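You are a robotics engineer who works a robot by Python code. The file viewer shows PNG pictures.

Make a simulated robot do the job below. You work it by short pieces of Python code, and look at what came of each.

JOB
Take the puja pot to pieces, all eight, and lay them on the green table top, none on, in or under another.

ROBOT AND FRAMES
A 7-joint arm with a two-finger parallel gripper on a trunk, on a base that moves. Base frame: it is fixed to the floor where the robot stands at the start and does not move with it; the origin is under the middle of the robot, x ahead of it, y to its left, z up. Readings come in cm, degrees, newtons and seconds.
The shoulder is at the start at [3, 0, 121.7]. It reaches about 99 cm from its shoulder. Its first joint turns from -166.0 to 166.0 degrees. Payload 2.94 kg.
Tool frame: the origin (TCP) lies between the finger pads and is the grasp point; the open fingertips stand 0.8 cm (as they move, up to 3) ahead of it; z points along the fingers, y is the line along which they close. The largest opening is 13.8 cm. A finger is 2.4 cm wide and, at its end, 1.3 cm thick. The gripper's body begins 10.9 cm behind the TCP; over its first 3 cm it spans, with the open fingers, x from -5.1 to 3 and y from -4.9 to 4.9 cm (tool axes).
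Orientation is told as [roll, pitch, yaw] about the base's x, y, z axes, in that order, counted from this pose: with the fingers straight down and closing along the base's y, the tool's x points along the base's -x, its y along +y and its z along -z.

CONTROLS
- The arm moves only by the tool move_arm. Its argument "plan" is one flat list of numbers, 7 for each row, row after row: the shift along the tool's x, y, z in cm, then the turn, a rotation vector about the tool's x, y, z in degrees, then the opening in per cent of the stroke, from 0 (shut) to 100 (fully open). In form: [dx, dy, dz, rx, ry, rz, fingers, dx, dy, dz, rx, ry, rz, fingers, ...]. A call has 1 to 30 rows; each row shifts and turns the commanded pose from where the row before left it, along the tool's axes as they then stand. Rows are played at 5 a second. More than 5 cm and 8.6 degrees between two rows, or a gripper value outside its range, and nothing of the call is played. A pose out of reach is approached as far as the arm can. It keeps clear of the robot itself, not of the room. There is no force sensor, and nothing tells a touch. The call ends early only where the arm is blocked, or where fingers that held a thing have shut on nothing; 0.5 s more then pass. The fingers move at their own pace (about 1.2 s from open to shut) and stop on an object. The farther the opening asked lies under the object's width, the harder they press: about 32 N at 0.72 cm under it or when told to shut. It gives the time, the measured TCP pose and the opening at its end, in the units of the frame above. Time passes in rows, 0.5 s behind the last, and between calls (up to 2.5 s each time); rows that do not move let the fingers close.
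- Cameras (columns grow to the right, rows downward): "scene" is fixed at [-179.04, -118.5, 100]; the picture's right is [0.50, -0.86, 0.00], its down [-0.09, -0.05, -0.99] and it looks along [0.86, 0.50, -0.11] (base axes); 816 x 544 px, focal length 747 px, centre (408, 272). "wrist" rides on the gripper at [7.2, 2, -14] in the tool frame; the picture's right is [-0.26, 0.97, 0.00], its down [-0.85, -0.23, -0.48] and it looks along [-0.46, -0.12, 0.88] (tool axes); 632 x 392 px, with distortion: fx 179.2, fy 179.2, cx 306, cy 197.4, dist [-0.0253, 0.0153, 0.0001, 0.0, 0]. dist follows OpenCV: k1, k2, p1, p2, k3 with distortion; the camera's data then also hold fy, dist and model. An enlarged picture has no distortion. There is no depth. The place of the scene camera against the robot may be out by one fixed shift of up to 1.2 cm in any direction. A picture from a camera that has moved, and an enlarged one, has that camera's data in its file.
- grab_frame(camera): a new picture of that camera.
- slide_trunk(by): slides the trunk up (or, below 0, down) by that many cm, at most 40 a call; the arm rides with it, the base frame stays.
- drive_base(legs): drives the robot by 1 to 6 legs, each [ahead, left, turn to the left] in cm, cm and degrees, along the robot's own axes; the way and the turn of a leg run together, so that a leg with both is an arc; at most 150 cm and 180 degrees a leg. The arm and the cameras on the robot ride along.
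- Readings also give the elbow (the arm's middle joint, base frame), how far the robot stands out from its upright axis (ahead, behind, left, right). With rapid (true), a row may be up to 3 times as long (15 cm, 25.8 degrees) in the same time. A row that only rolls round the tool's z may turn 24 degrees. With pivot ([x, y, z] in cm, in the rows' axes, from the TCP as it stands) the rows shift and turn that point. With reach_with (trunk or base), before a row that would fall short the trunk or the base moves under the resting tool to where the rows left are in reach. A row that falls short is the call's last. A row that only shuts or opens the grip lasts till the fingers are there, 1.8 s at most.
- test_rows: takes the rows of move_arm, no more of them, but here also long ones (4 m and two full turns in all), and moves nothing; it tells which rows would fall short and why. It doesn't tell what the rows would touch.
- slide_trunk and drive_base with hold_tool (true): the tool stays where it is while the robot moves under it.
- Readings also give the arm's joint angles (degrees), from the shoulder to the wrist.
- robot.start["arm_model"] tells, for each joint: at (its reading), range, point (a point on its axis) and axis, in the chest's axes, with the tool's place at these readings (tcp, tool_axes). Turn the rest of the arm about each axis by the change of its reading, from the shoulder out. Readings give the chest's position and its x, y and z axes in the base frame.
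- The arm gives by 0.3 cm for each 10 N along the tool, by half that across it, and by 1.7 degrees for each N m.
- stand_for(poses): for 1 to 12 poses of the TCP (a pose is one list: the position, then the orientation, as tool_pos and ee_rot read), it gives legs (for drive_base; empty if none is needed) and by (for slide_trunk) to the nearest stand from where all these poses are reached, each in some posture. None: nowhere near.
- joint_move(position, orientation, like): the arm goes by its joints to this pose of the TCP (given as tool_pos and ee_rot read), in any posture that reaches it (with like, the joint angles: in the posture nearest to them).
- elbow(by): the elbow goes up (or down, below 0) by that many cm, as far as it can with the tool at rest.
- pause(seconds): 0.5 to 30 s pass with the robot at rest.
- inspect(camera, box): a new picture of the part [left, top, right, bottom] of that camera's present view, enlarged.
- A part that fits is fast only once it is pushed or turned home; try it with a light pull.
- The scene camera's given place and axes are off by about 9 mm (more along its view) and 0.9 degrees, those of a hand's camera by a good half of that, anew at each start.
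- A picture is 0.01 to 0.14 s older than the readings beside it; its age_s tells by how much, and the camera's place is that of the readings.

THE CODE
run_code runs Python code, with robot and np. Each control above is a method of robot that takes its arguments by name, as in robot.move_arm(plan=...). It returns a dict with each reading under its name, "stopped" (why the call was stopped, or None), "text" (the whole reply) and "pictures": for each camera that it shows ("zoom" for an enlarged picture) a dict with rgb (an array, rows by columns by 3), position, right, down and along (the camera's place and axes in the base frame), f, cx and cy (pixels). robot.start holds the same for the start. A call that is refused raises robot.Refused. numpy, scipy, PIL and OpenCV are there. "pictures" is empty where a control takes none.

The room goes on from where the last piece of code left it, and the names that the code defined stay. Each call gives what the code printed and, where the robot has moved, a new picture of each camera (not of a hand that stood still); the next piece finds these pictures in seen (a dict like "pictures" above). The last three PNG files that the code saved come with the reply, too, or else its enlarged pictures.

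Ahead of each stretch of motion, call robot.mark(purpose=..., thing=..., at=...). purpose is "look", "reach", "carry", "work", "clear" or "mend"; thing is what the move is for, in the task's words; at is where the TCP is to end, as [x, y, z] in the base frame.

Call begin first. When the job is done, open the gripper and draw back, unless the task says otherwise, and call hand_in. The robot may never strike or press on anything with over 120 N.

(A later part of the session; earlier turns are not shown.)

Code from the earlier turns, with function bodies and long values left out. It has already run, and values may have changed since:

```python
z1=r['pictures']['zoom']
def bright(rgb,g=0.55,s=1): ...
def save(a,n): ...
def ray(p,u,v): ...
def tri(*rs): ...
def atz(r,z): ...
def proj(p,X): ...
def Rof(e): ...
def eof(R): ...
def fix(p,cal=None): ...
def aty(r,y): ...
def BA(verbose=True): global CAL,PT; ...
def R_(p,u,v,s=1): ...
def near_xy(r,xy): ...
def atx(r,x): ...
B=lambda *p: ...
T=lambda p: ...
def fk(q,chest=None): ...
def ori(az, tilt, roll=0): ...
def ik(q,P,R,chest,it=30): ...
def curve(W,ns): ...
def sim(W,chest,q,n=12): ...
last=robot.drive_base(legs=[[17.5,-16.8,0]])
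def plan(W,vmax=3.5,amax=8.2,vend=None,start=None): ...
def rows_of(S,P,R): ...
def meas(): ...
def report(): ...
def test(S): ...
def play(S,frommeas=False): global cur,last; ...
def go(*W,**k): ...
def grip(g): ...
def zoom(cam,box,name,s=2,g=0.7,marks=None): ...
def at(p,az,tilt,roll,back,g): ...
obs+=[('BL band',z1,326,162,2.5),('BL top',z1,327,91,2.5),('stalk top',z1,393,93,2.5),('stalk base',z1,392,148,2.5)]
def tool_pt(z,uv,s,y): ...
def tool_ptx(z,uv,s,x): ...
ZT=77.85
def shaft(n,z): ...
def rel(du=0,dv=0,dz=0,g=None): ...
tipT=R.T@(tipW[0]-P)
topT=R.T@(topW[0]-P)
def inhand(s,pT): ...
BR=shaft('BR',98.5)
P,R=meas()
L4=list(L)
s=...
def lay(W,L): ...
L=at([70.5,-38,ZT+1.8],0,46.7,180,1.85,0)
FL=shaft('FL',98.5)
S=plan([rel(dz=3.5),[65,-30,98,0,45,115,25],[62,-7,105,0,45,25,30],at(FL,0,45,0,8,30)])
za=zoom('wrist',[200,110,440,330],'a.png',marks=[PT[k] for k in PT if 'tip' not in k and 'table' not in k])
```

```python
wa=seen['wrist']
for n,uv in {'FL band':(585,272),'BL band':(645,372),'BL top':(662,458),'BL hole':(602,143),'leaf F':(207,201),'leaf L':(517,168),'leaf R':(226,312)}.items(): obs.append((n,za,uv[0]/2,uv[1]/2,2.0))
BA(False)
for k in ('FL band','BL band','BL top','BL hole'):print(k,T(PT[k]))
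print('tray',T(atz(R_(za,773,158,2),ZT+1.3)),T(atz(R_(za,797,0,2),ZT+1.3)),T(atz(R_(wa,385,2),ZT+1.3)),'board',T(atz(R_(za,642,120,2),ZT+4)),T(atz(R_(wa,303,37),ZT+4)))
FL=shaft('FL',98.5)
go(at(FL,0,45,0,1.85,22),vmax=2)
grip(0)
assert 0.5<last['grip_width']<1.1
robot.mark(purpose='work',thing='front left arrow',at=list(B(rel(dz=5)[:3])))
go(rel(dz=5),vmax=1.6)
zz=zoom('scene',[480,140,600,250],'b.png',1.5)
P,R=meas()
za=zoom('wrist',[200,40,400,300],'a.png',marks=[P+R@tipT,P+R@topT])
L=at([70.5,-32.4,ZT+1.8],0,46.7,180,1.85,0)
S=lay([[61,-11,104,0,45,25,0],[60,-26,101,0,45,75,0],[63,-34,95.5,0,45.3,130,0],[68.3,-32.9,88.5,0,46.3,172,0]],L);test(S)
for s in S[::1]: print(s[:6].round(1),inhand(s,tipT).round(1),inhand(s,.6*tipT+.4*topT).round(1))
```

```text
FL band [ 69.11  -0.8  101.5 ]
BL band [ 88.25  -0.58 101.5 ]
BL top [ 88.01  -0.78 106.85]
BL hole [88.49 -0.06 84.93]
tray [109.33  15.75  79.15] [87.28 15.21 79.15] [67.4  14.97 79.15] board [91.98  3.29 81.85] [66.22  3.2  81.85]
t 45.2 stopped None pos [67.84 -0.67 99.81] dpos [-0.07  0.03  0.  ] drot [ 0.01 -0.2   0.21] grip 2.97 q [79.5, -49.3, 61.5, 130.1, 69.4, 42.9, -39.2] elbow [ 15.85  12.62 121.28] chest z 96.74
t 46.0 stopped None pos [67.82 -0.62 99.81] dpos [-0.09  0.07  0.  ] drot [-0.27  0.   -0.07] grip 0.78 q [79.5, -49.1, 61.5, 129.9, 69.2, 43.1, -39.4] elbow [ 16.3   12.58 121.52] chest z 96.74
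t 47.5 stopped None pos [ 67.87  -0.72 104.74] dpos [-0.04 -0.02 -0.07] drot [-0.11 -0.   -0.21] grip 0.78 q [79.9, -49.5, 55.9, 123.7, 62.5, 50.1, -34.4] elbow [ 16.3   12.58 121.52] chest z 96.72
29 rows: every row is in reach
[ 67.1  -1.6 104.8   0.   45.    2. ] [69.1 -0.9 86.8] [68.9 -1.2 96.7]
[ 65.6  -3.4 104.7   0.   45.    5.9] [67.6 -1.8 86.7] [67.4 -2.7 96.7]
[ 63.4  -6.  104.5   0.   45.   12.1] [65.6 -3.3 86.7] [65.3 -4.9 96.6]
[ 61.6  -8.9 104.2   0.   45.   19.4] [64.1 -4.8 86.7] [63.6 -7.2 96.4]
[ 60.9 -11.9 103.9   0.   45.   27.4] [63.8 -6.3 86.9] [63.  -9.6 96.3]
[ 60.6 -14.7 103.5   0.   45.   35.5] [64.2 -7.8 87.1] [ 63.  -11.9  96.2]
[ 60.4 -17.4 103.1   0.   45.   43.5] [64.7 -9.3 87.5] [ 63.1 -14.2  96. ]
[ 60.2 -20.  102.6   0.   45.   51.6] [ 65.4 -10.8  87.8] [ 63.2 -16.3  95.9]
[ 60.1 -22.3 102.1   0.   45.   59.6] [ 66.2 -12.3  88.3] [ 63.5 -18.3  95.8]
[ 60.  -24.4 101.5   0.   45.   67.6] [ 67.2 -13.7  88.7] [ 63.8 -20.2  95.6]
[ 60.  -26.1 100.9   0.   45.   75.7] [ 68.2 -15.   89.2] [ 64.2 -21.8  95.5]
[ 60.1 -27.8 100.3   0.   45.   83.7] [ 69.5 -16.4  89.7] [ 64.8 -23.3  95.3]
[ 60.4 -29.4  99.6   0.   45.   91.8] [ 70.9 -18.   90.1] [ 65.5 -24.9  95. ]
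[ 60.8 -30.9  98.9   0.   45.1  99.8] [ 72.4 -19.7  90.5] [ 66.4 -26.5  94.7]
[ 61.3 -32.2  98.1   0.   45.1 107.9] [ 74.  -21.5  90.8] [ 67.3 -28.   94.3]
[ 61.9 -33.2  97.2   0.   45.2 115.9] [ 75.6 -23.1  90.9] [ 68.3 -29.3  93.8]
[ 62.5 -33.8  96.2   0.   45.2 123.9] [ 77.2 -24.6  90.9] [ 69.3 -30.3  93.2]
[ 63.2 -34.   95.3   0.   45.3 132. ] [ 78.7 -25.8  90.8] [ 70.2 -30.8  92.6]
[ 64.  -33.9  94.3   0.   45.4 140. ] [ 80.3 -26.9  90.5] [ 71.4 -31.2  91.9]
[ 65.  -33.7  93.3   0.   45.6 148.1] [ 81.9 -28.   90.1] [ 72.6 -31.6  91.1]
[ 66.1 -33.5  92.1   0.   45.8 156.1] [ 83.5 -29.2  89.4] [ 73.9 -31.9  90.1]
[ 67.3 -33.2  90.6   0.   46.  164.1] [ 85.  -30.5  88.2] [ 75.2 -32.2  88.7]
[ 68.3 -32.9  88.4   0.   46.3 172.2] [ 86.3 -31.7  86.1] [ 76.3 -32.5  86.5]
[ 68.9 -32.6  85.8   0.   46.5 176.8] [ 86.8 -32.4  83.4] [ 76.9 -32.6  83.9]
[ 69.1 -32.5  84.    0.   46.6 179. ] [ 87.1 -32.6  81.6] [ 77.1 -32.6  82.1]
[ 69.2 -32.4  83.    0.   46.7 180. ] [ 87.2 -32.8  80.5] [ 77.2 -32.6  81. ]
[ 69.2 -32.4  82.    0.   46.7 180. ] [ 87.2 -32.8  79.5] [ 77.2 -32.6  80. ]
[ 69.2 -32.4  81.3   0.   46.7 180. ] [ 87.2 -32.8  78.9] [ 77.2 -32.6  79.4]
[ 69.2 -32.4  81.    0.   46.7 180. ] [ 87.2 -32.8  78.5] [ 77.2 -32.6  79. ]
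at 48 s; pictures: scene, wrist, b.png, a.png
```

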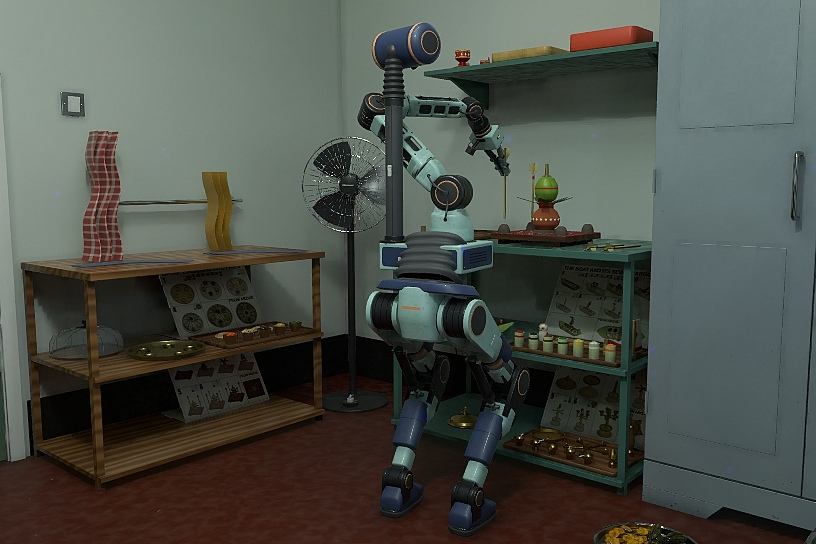

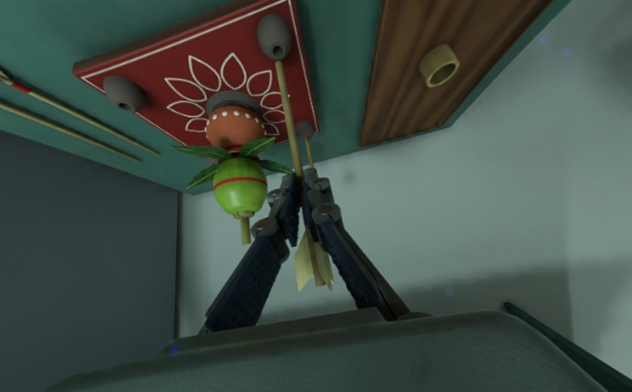

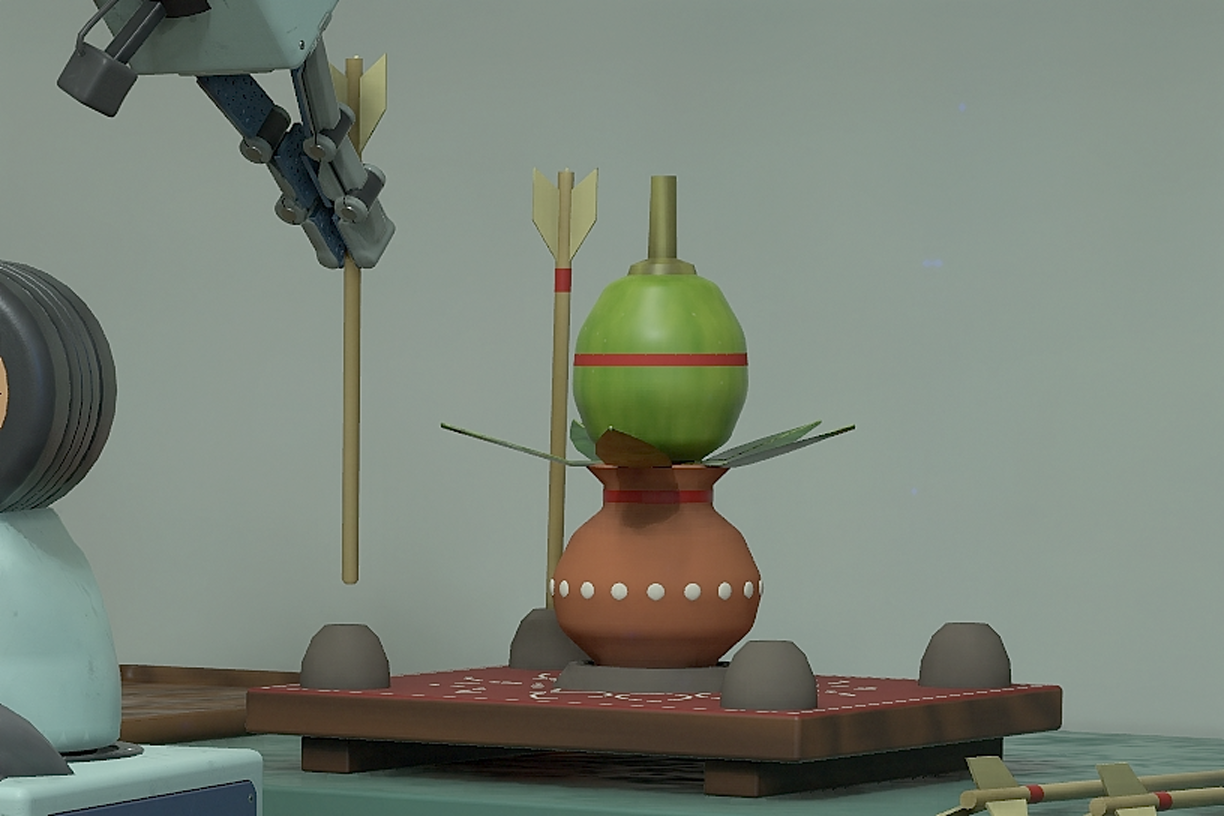

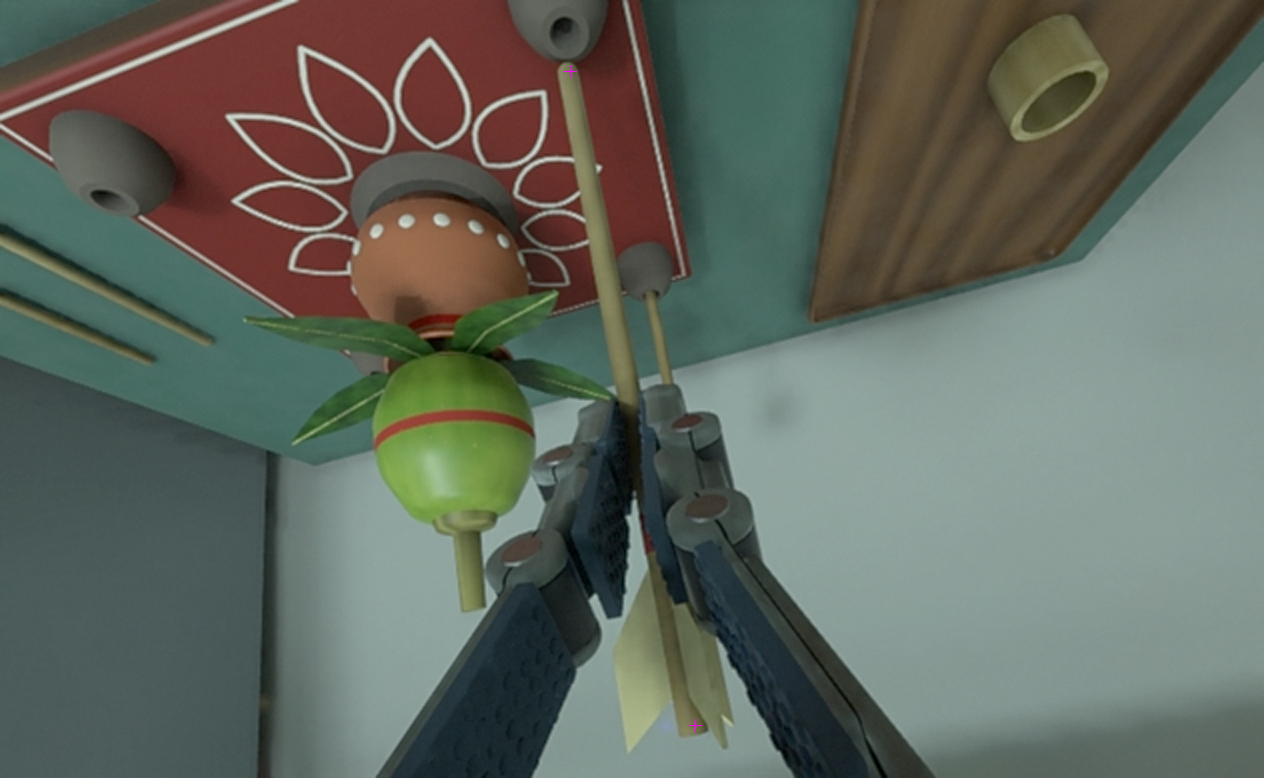

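```python
P,R=meas()
tipW=tri(R_(zz,350,584,1.5),R_(za,567,65,2));topW=tri(R_(zz,354,58,1.5),R_(za,692,732,2))
tipT=R.T@(tipW[0]-P);topT=R.T@(topW[0]-P);print(tipT,topT,np.linalg.norm(tipT-topT))
L=at([70.5,11.2,ZT+1.8],1,46.7,180,1.85,0)
S=lay([[68,3,103,0,45,45,0],[68.3,7.5,97,0,45.3,110,0],[69,10.9,88.5,1,46.3,170,0]],L);test(S)
for s in S[::2]: print(s[:6].round(1),inhand(s,tipT).round(1),inhand(s,topT).round(1))
print(inhand(S[-1],tipT),inhand(S[-1],topT))
chest=(np.array(last['chest position']),np.array(last['chest axes']).T)
q=np.array(last['joint angles'])
for i,s in enumerate(S):
    q,e=ik(q,B(s[:3]),ori(*s[3:6]),chest)
    if i%4==0 or i==len(S)-1:print(q.round(0),round(e,3))
```

```text
[11.51  0.27 13.69] [-5.92 -0.05 -4.18] 24.960123610815188
28 rows: every row is in reach
[ 67.9  -0.5 104.8   0.   45.    2.8] [69.5  0.4 87. ] [ 69.1  -0.8 111.9]
[ 67.9   0.7 104.3   0.   45.   16.4] [69.9  4.2 86.9] [ 69.   -1.  111.3]
[ 68.    2.  103.7   0.   45.   32.5] [70.9  8.4 87.2] [ 68.5  -1.2 110.1]
[ 68.    3.3 102.8   0.   45.   48.6] [72.4 12.1 87.9] [ 67.8  -1.2 108.5]
[ 68.1   4.5 101.6   0.   45.   64.7] [74.4 15.  88.6] [ 66.9  -0.9 106.3]
[ 68.1   5.6 100.1   0.   45.1  80.9] [76.7 17.  89.3] [ 65.8  -0.3 103.7]
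[68.2  6.7 98.4  0.  45.2 97. ] [79.  18.1 89.9] [ 64.7   0.8 100.9]
[ 68.3   7.7  96.7   0.   45.3 113.1] [81.3 18.2 90.3] [63.7  2.3 98. ]
[ 68.5   8.7  95.    0.2  45.5 129.4] [83.4 17.5 90.5] [62.8  4.2 95.3]
[ 68.6   9.7  93.1   0.6  45.8 145.8] [85.1 16.2 90. ] [62.2  6.4 92.6]
[ 68.9  10.6  90.4   0.9  46.1 162.1] [86.3 14.1 88.2] [61.9  8.7 89.5]
[ 69.1  11.1  85.8   1.   46.5 175.8] [86.9 12.  83.8] [62.  10.6 84.8]
[ 69.2  11.2  83.    1.   46.7 180. ] [87.  11.2 80.9] [62.1 11.1 82. ]
[ 69.2  11.2  81.3   1.   46.7 180. ] [87.  11.2 79.3] [62.1 11.1 80.3]
[87.   11.22 78.93] [62.06 11.1  79.98]
[ 80. -50.  56. 124.  63.  51. -31.] 0.0
[ 83. -57.  58. 123.  69.  55.  -1.] 0.001
[ 85. -64.  60. 124.  74.  58.  32.] 0.001
[ 86. -70.  63. 125.  80.  59.  65.] 0.001
[ 86. -74.  67. 126.  85.  59.  99.] 0.001
[ 86. -78.  73. 126.  91.  57. 132.] 0.0
[ 87. -82.  83. 128. 102.  52. 147.] 0.001
[ 87. -84.  86. 129. 105.  51. 146.] 0.0
at 48 s; pictures: scene, wrist
```

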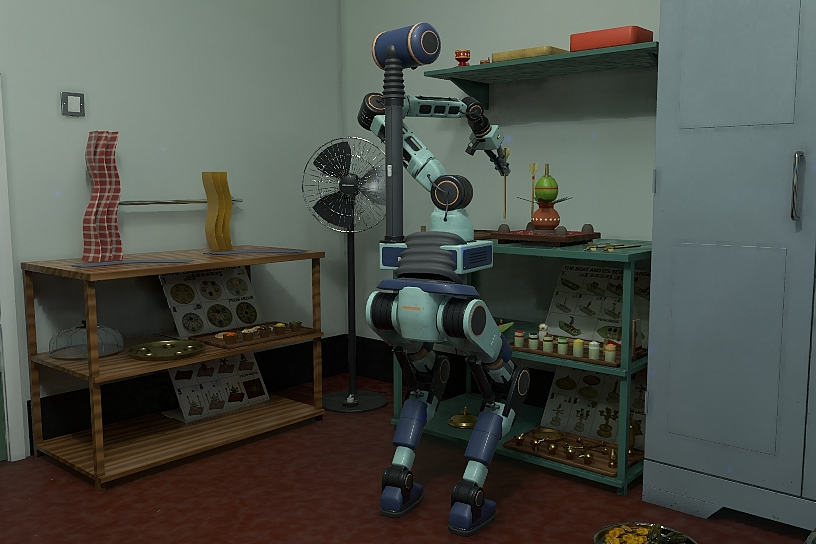

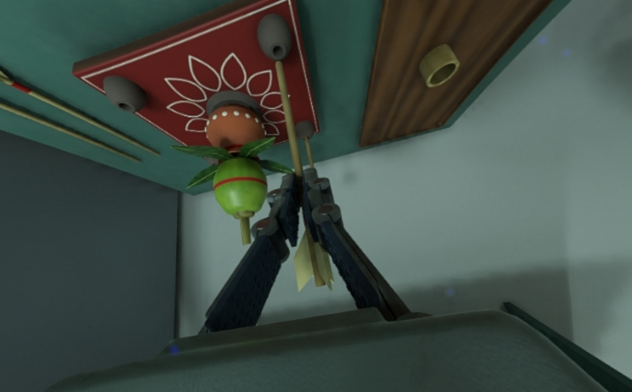

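```python
L=at([70.7,11.2,ZT+1.8],1,47.5,180,1.85,0)
S=lay([[68,3,103,0,45,45,0],[68.3,7.5,97,0,45.5,110,0],[69,10.9,88.5,1,47,170,0]],L)
robot.mark(purpose='carry',thing='front left arrow',at=list(B(L[:3])))
play(S)
zz=zoom('scene',[430,180,550,260],'b.png',1.5)
```

```text
t 53.4 stopped None pos [69.36 11.32 81.06] dpos [-0.09  0.14  0.05] drot [ 0.01  0.   -0.44] grip 0.78 q [87.4, -67.3, 94.2, 128.1, 100.3, 35.7, 140.8] elbow [ 18.52  20.31 110.4 ] chest z 96.77
at 53 s; pictures: scene, wrist, b.png
```

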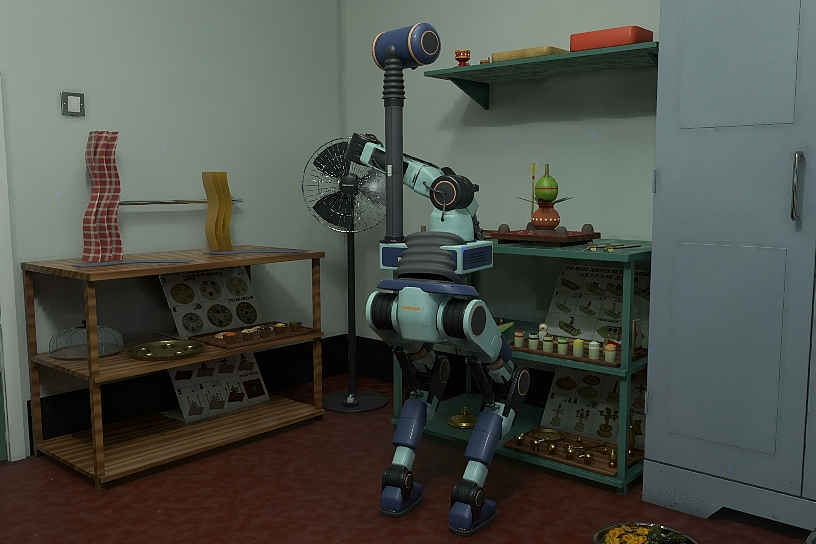

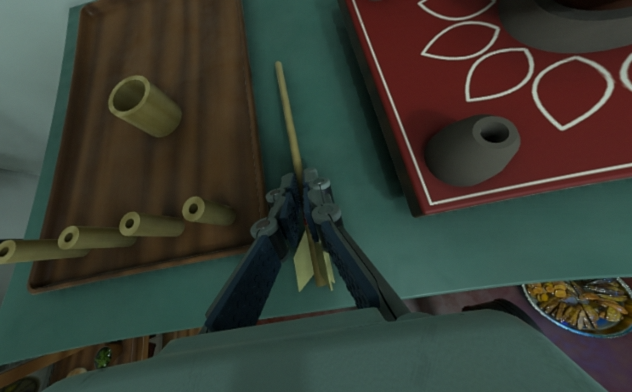

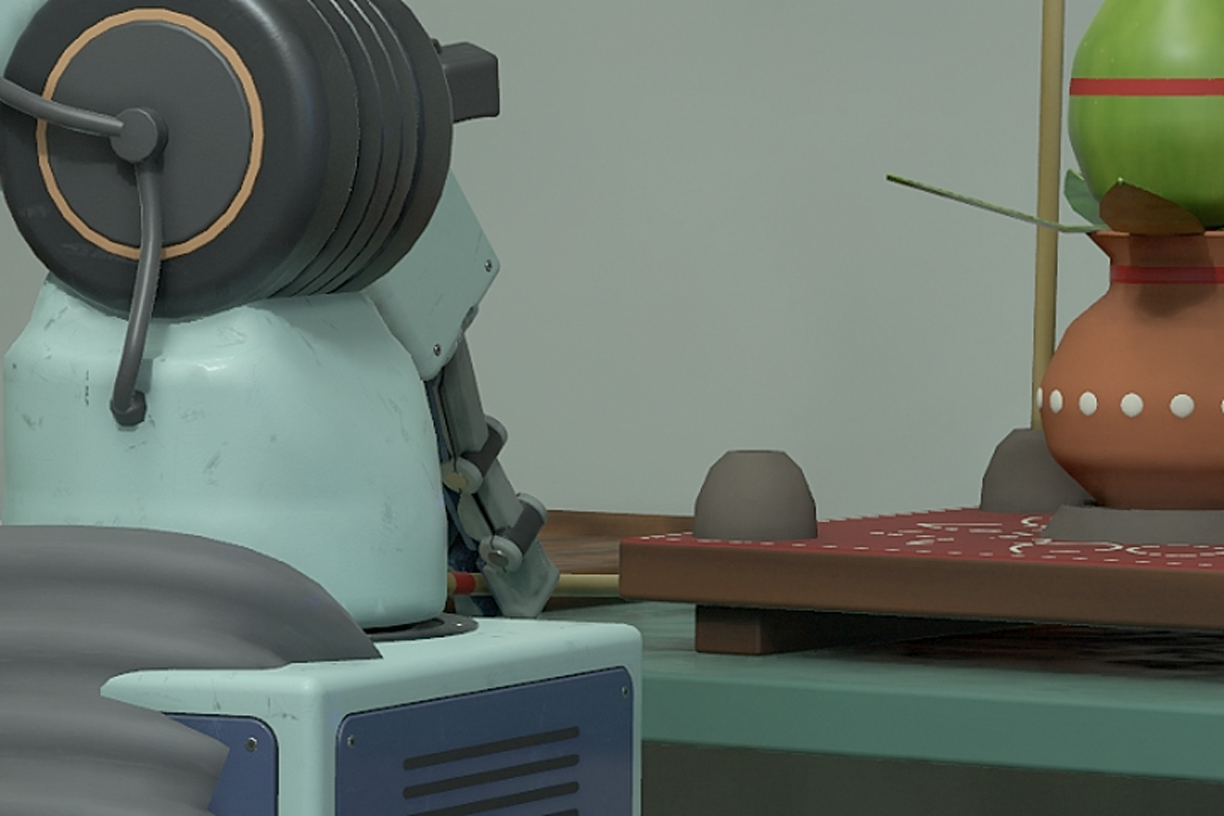

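```python
wa=seen['wrist']
print('tray',T(atz(R_(wa,243,10),ZT+1.2)),T(atz(R_(wa,264,185),ZT+1.2)),'board',T(atz(R_(wa,424,214),ZT+4.05)),T(atz(R_(wa,346,0),ZT+4.05)))
robot.mark(purpose='clear',thing='front left arrow',at=list(B(rel(dz=5)[:3])))
grip(17)
za=zoom('wrist',[200,40,450,310],'b.png')
BL=shaft('BL',98.5);print(BL)
robot.mark(purpose='reach',thing='rear left arrow',at=list(B(at(BL,0,45,0,1.85,0)[:3])))
S=plan([rel(dz=4),[73,8.5,97,0,45,110,24],[80,0.6,106,0,45,12,30],at(BL,0,45,0,8,30)]);test(S);play(S)
za=zoom('wrist',[200,110,440,330],'a.png',marks=[PT[k] for k in PT if 'tip' not in k and 'table' not in k])
```

```text
tray [97.69 14.81 79.05] [71.92 15.04 79.05] board [65.97  2.95 81.9 ] [87.97  3.05 81.9 ]
t 54.2 stopped None pos [69.36 11.32 81.05] dpos [-0.09  0.14  0.04] drot [-0.33 -0.1  -0.07] grip 2.34 q [87.3, -67.3, 94.3, 127.9, 99.6, 35.5, 142.0] elbow [ 18.52  20.31 110.4 ] chest z 96.77
[88.33 -0.49 98.5 ]
26 rows: every row is in reach
t 59.9 stopped None pos [ 82.74  -0.54 104.08] dpos [ 0.07 -0.05 -0.08] drot [-0.14 -0.4  -0.14] grip 4.02 q [111.1, -23.4, 100.9, 101.9, 31.4, 29.8, -10.3] elbow [ 28.68   1.18 129.44] chest z 96.73
at 60 s; pictures: scene, wrist, b.png, a.png
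```

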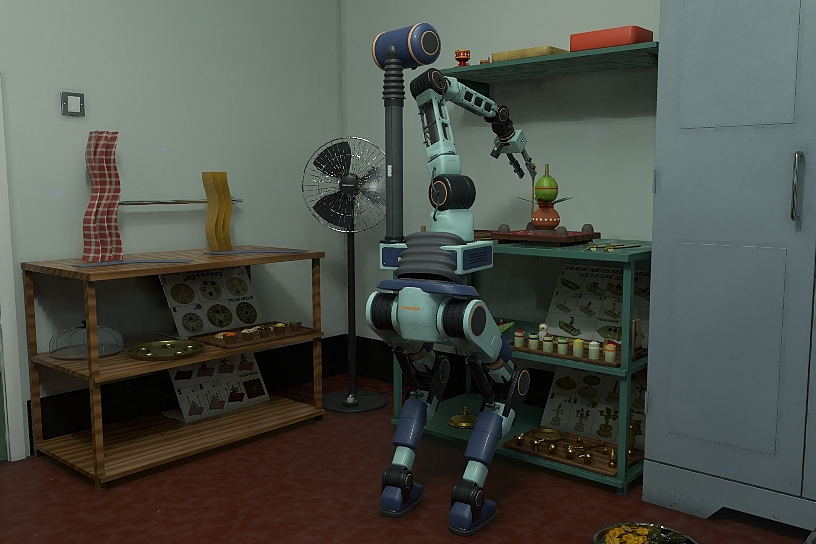

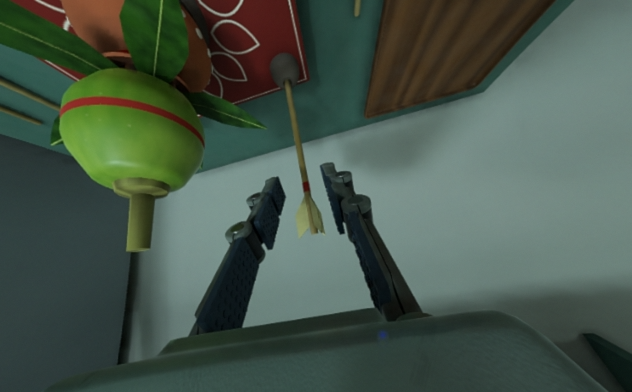

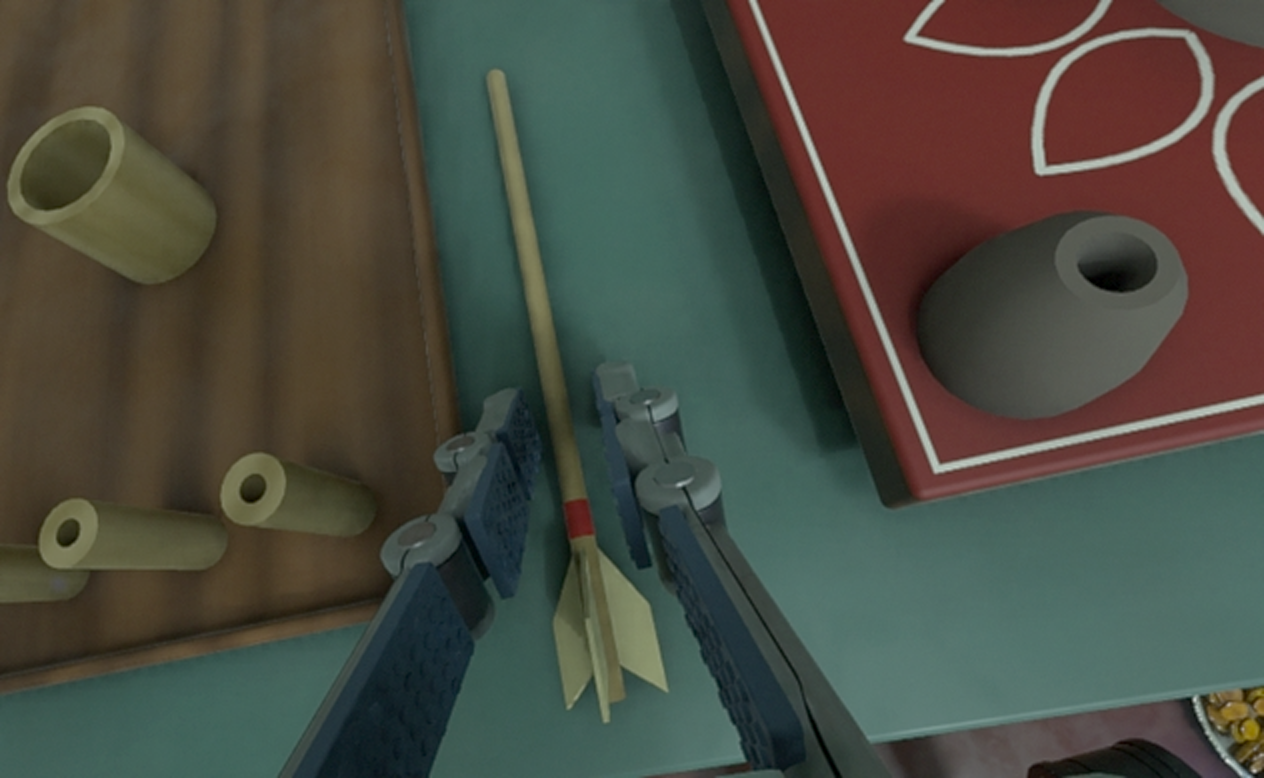

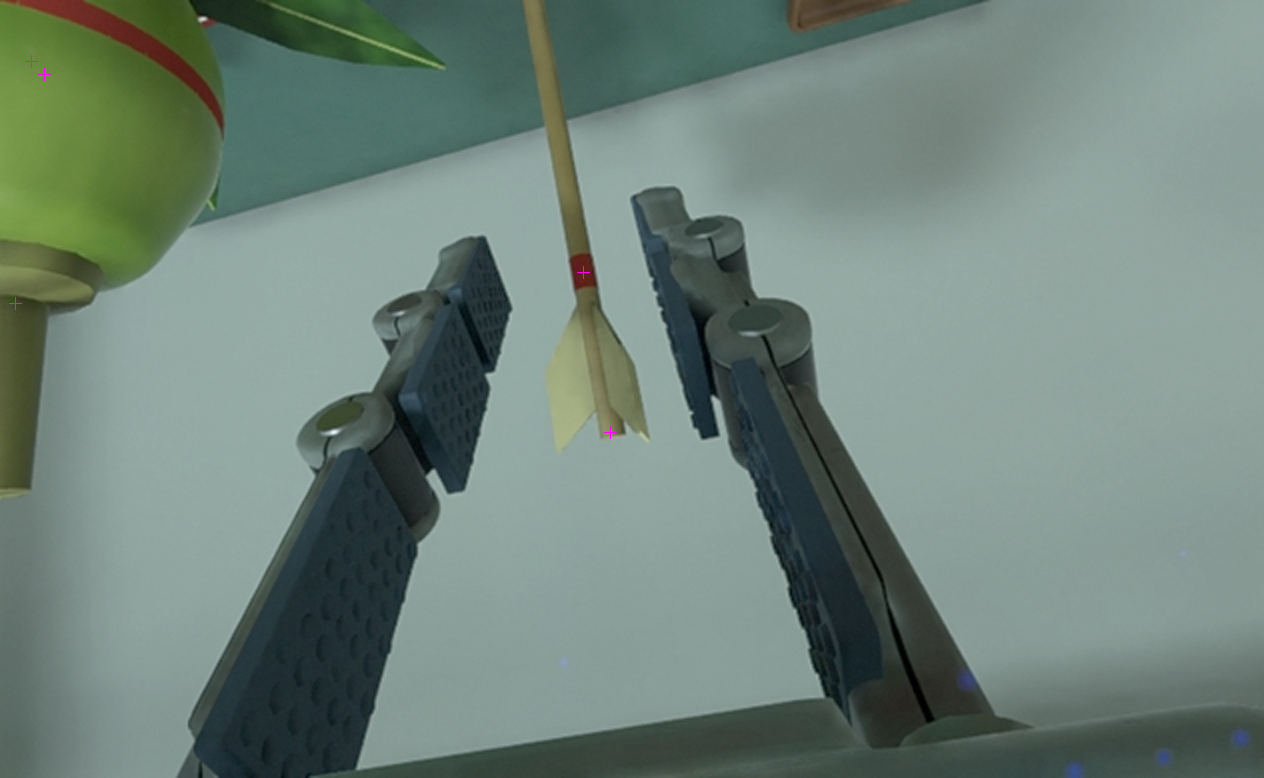

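```python
wa=seen['wrist'];print('third arrow tip',T(atz(R_(wa,357,16),ZT+.4)))
obs+=[('stalk top',wa,138,249,1.5),('stalk base',wa,142,194,1.5),('leaf BL',za,446/2,68/2,2),('leaf BL',z1,334,256,2.5)]
go(at(BL,0,45,0,1.95,22),vmax=2)
grip(0)
assert 0.5<last['grip_width']<1.1
robot.mark(purpose='work',thing='rear left arrow',at=list(B(rel(dz=5)[:3])))
go(rel(dz=5),vmax=1.6)
zz=zoom('scene',[480,140,600,250],'b.png',1.5)
P,R=meas()
za=zoom('wrist',[200,40,400,300],'a.png',marks=[P+R@tipT,P+R@topT])
L=at([79,7.0,ZT+1.8],1,47.3,180,1.85,0)
S=lay([[84,2.5,103,0,45,45,0],[80.5,5.5,97,0,45.5,110,0],[78,6.9,88.5,1,47,170,0]],L);test(S)
for s in S[::2]: print(s[:6].round(1),inhand(s,tipT).round(1),inhand(s,topT).round(1))
```

```text
third arrow tip [87.48 11.89 78.25]
t 61.5 stopped None pos [86.99 -0.49 99.86] dpos [ 0.04  0.   -0.02] drot [-0.01 -0.   -0.21] grip 2.93 q [126.8, -28.8, 115.0, 98.1, 39.3, 26.8, -16.2] elbow [ 33.87   2.19 127.79] chest z 96.73
t 62.3 stopped None pos [87.   -0.48 99.93] dpos [0.05 0.01 0.05] drot [-0.14  0.   -0.14] grip 0.82 q [126.9, -28.7, 115.2, 98.1, 39.5, 26.7, -16.3] elbow [ 33.87   2.19 127.79] chest z 96.73
t 63.8 stopped None pos [ 86.89  -0.39 104.77] dpos [-0.07  0.1  -0.11] drot [ 0.02  0.1  -0.28] grip 0.82 q [123.8, -28.2, 109.4, 92.7, 35.9, 34.1, -12.6] elbow [ 33.04   2.3  128.17] chest z 96.73
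28 rows: every row is in reach
[ 86.8  -0.3 104.8   0.   45.    2.8] [88.3  0.6 87. ] [ 88.   -0.6 111.9]
[ 85.8   0.7 104.4   0.   45.   16.4] [87.7  4.2 87. ] [ 86.9  -1.  111.3]
[ 84.8   1.8 103.7   0.   45.   32.5] [87.7  8.2 87.2] [ 85.3  -1.5 110.1]
[ 83.8   2.7 102.8   0.   45.   48.6] [88.2 11.5 87.9] [ 83.6  -1.8 108.5]
[ 82.9   3.6 101.6   0.   45.1  64.7] [89.2 14.1 88.6] [ 81.7  -1.8 106.3]
[ 82.    4.4 100.1   0.   45.2  80.8] [90.5 15.8 89.3] [ 79.7  -1.5 103.7]
[81.1  5.  98.4  0.  45.3 97. ] [91.9 16.4 89.9] [ 77.6  -0.8 100.9]
[ 80.4   5.6  96.7   0.   45.5 113.1] [93.3 16.1 90.2] [75.7  0.2 98. ]
[ 79.6   6.1  95.    0.2  45.9 129.4] [94.5 14.9 90.4] [74.   1.5 95.3]
[ 78.9   6.5  93.1   0.6  46.3 145.8] [95.3 12.9 89.9] [72.5  3.1 92.7]
[ 78.3   6.8  90.4   0.9  46.8 162.1] [95.6 10.4 88. ] [71.3  4.9 89.6]
[ 77.8   7.   85.9   1.   47.2 175.8] [95.6  7.8 83.6] [70.7  6.4 84.9]
[ 77.7   7.   83.    1.   47.3 180. ] [95.5  7.  80.8] [70.6  6.9 82.1]
[ 77.7   7.   81.4   1.   47.3 180. ] [95.5  7.  79.1] [70.6  6.9 80.4]
at 64 s; pictures: scene, wrist, b.png, a.png
```

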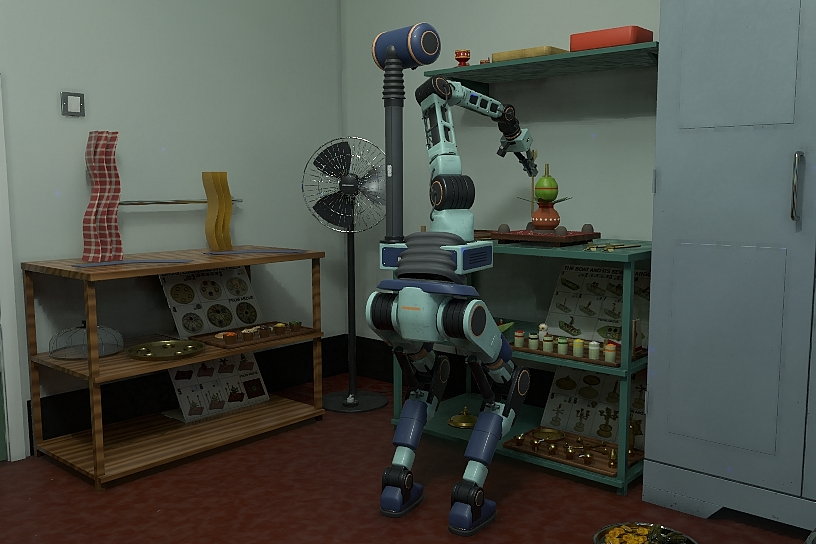

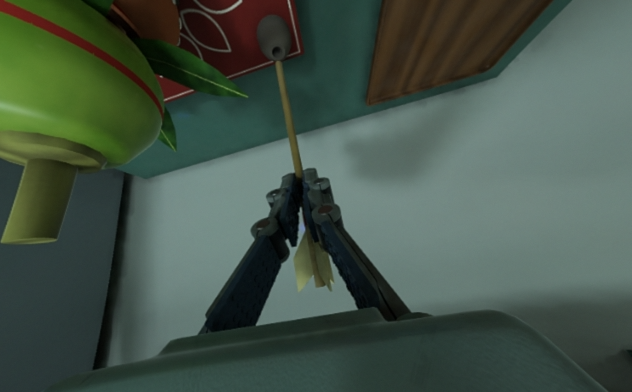

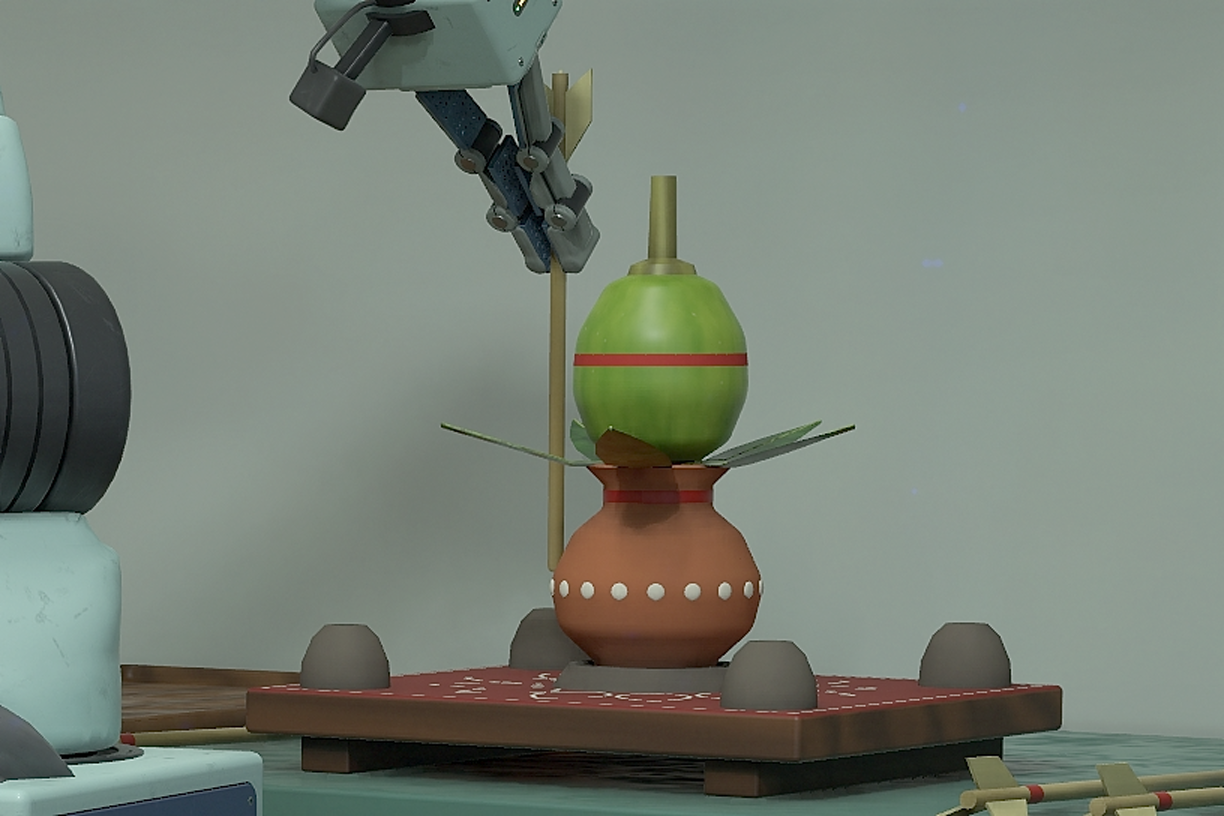

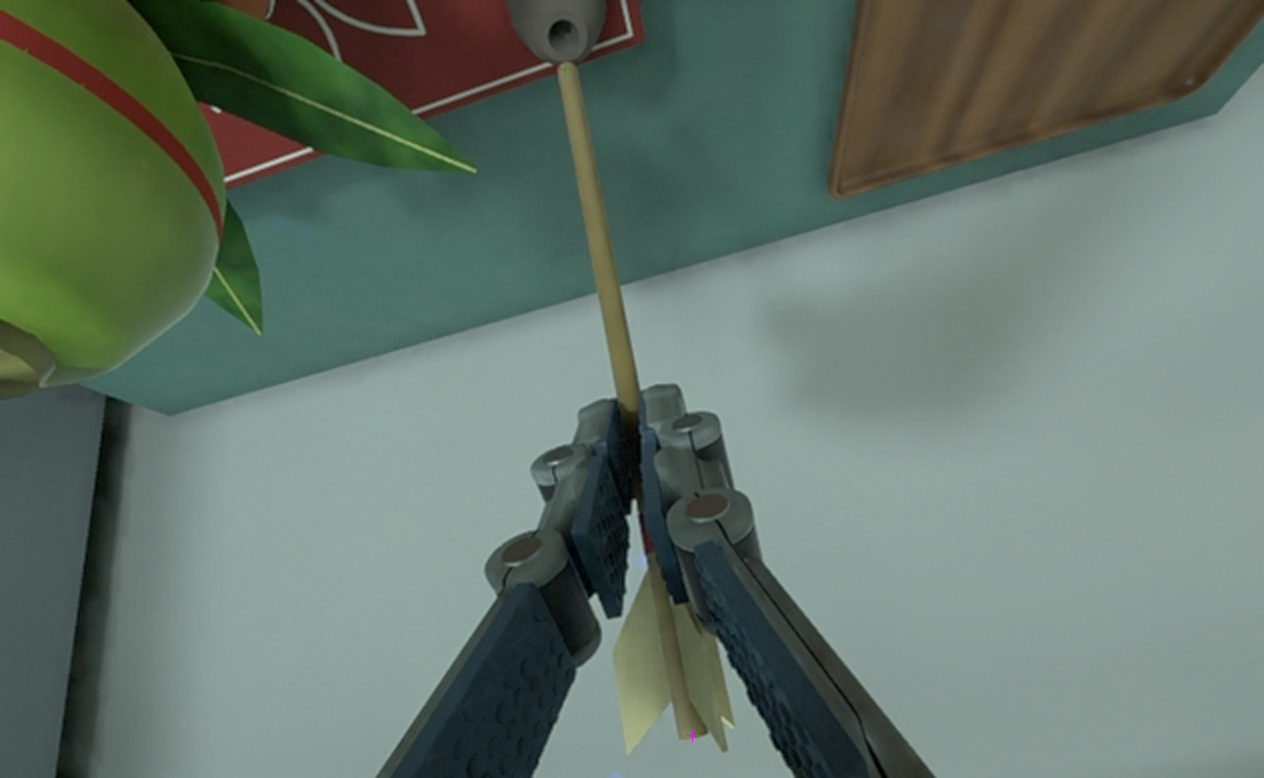

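```python
L=at([79,7.0,ZT+1.8],1,47.5,180,1.85,0)
S=lay([[84,3,103,0,45,45,0],[80.5,6.3,97,0,45.5,110,0],[78,7.0,88.5,1,47,170,0]],L)
robot.mark(purpose='carry',thing='rear left arrow',at=list(B(L[:3])))
play(S)
robot.mark(purpose='clear',thing='rear left arrow',at=list(B(rel(dz=5)[:3])))
grip(17)
BA(False)
for k in ('stalk top','stalk base','leaf BL','leaf L','leaf F','leaf R'):print(k,T(PT[k]))
zz=zoom('scene',[515,160,580,235],'b.png',1.5)
```

```text
t 69.9 stopped None pos [77.66  6.93 80.88] dpos [-0.09 -0.04 -0.13] drot [ 0.2  -0.1  -0.22] grip 0.82 q [105.9, -58.8, 103.1, 119.6, 103.5, 30.9, 126.9] elbow [ 28.94  17.67 114.73] chest z 96.75
t 70.4 stopped None pos [77.62  6.98 80.9 ] dpos [-0.13 -0.   -0.11] drot [ 0.2  -0.1  -0.22] grip 2.36 q [105.8, -58.8, 103.1, 119.6, 103.4, 30.9, 127.0] elbow [ 28.79  17.7  114.76] chest z 96.75
stalk top [ 79.02 -11.76 106.28]
stalk base [ 78.97 -11.74 102.34]
leaf BL [85.27 -3.27 94.53]
leaf L [73.14 -3.2  94.51]
leaf F [ 69.23 -14.97  94.57]
leaf R [ 79.12 -22.18  94.49]
at 70 s; pictures: scene, wrist, b.png
```

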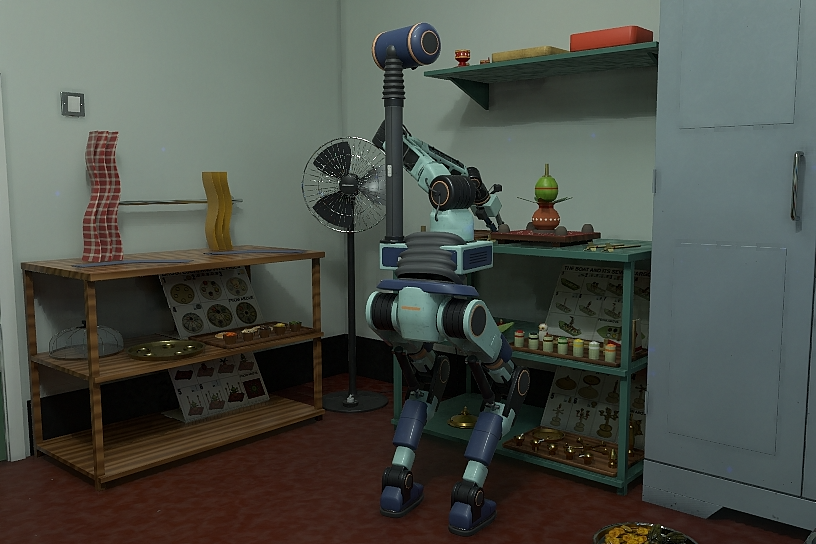

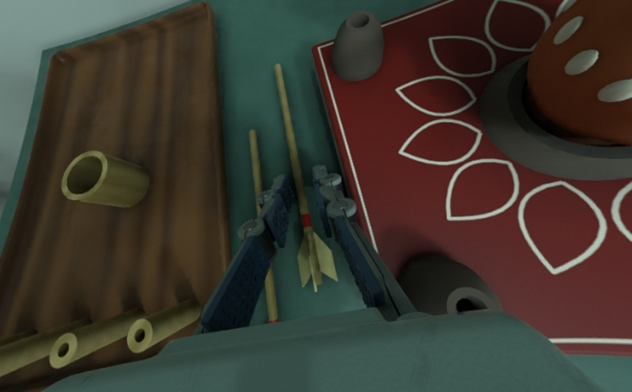

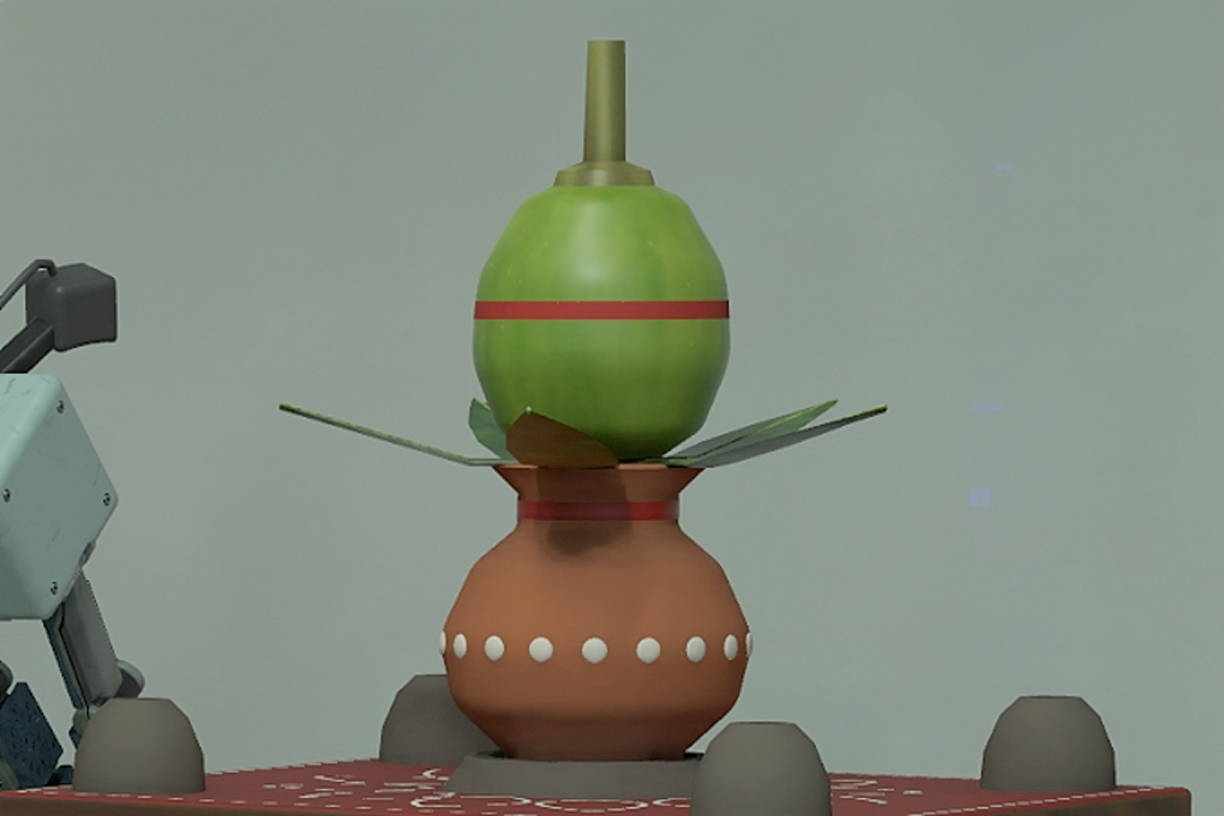

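```python
CO=np.array([79.0,-11.75,104.45])
pre=at(CO,0,45,180,7,32);g=at(CO,0,45,180,1.2,28)
W=[rel(dz=5),[76.5,5.5,99,0,46,180,24],[74,-6,108.5,0,45,180,30],pre]
S=plan(W);test(S);print(S[:,:3].round(1))
up=np.array(g)+[0,0,7,0,0,0,0]
for v in (-3,-19):
    pl=at([101,v,104.45-14.7],0,45,180,1.2,0)
    S2=plan(W+[g,up,np.array(pl)+[0,0,15,0,0,0,0],pl]);test(S2)
```

```text
14 rows: every row is in reach
[[ 77.8   7.   82.2]
 [ 77.8   7.   84.5]
 [ 77.7   6.9  88. ]
 [ 77.5   6.7  91.4]
 [ 77.1   6.3  94.7]
 [ 76.6   5.7  98.1]
 [ 76.1   4.5 101.2]
 [ 75.4   2.3 103.7]
 [ 74.7  -0.3 105.8]
 [ 74.2  -3.3 107.5]
 [ 74.   -6.5 108.6]
 [ 74.   -9.1 109.2]
 [ 74.  -10.9 109.4]
 [ 74.1 -11.8 109.4]]
29 rows: every row is in reach
29 rows: every row is in reach
at 70 s; pictures: scene, wrist
```

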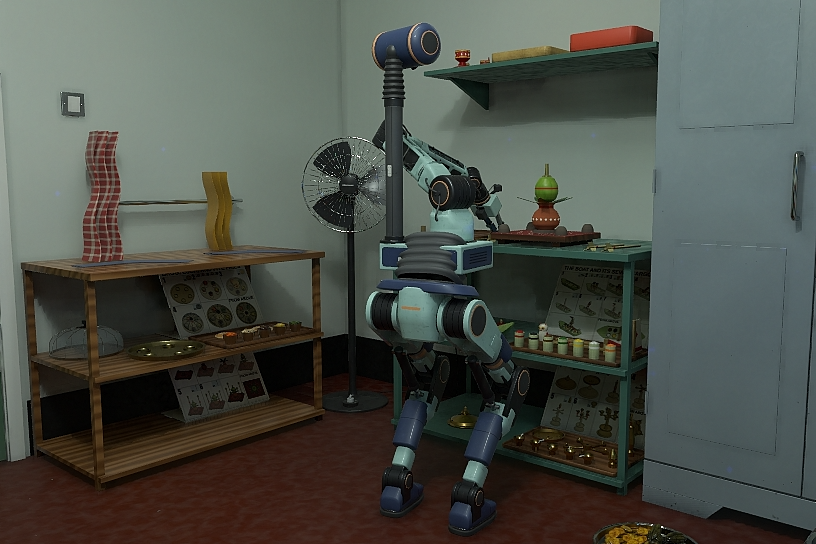

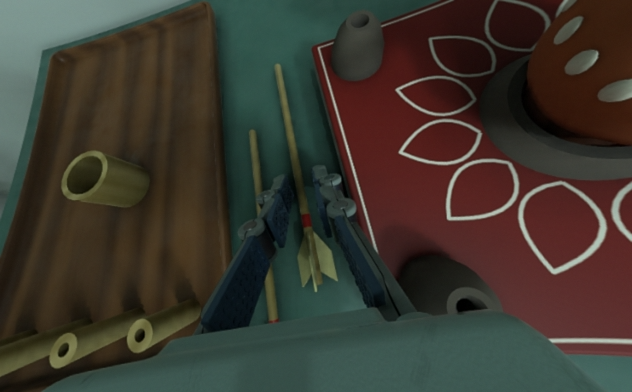

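```python
robot.mark(purpose='reach',thing='coconut',at=list(B(g[:3])))
go(rel(dz=5),[76.5,5.5,99,0,46,180,24],[73.7,-6,108.7,0,45,180,30],at(CO,0,45,180,7.5,32))
za=zoom('wrist',[200,110,440,330],'a.png',marks=[PT[k] for k in PT if 'stalk' in k or 'leaf' in k])
```

```text
t 73.7 stopped None pos [ 73.55 -11.7  109.62] dpos [-0.15  0.05 -0.13] drot [0.12 0.1  0.28] grip 4.3 q [95.7, -34.2, 58.4, 112.7, 58.6, 51.3, 135.7] elbow [ 24.03   5.89 127.56] chest z 96.78
at 74 s; pictures: scene, wrist, a.png
```

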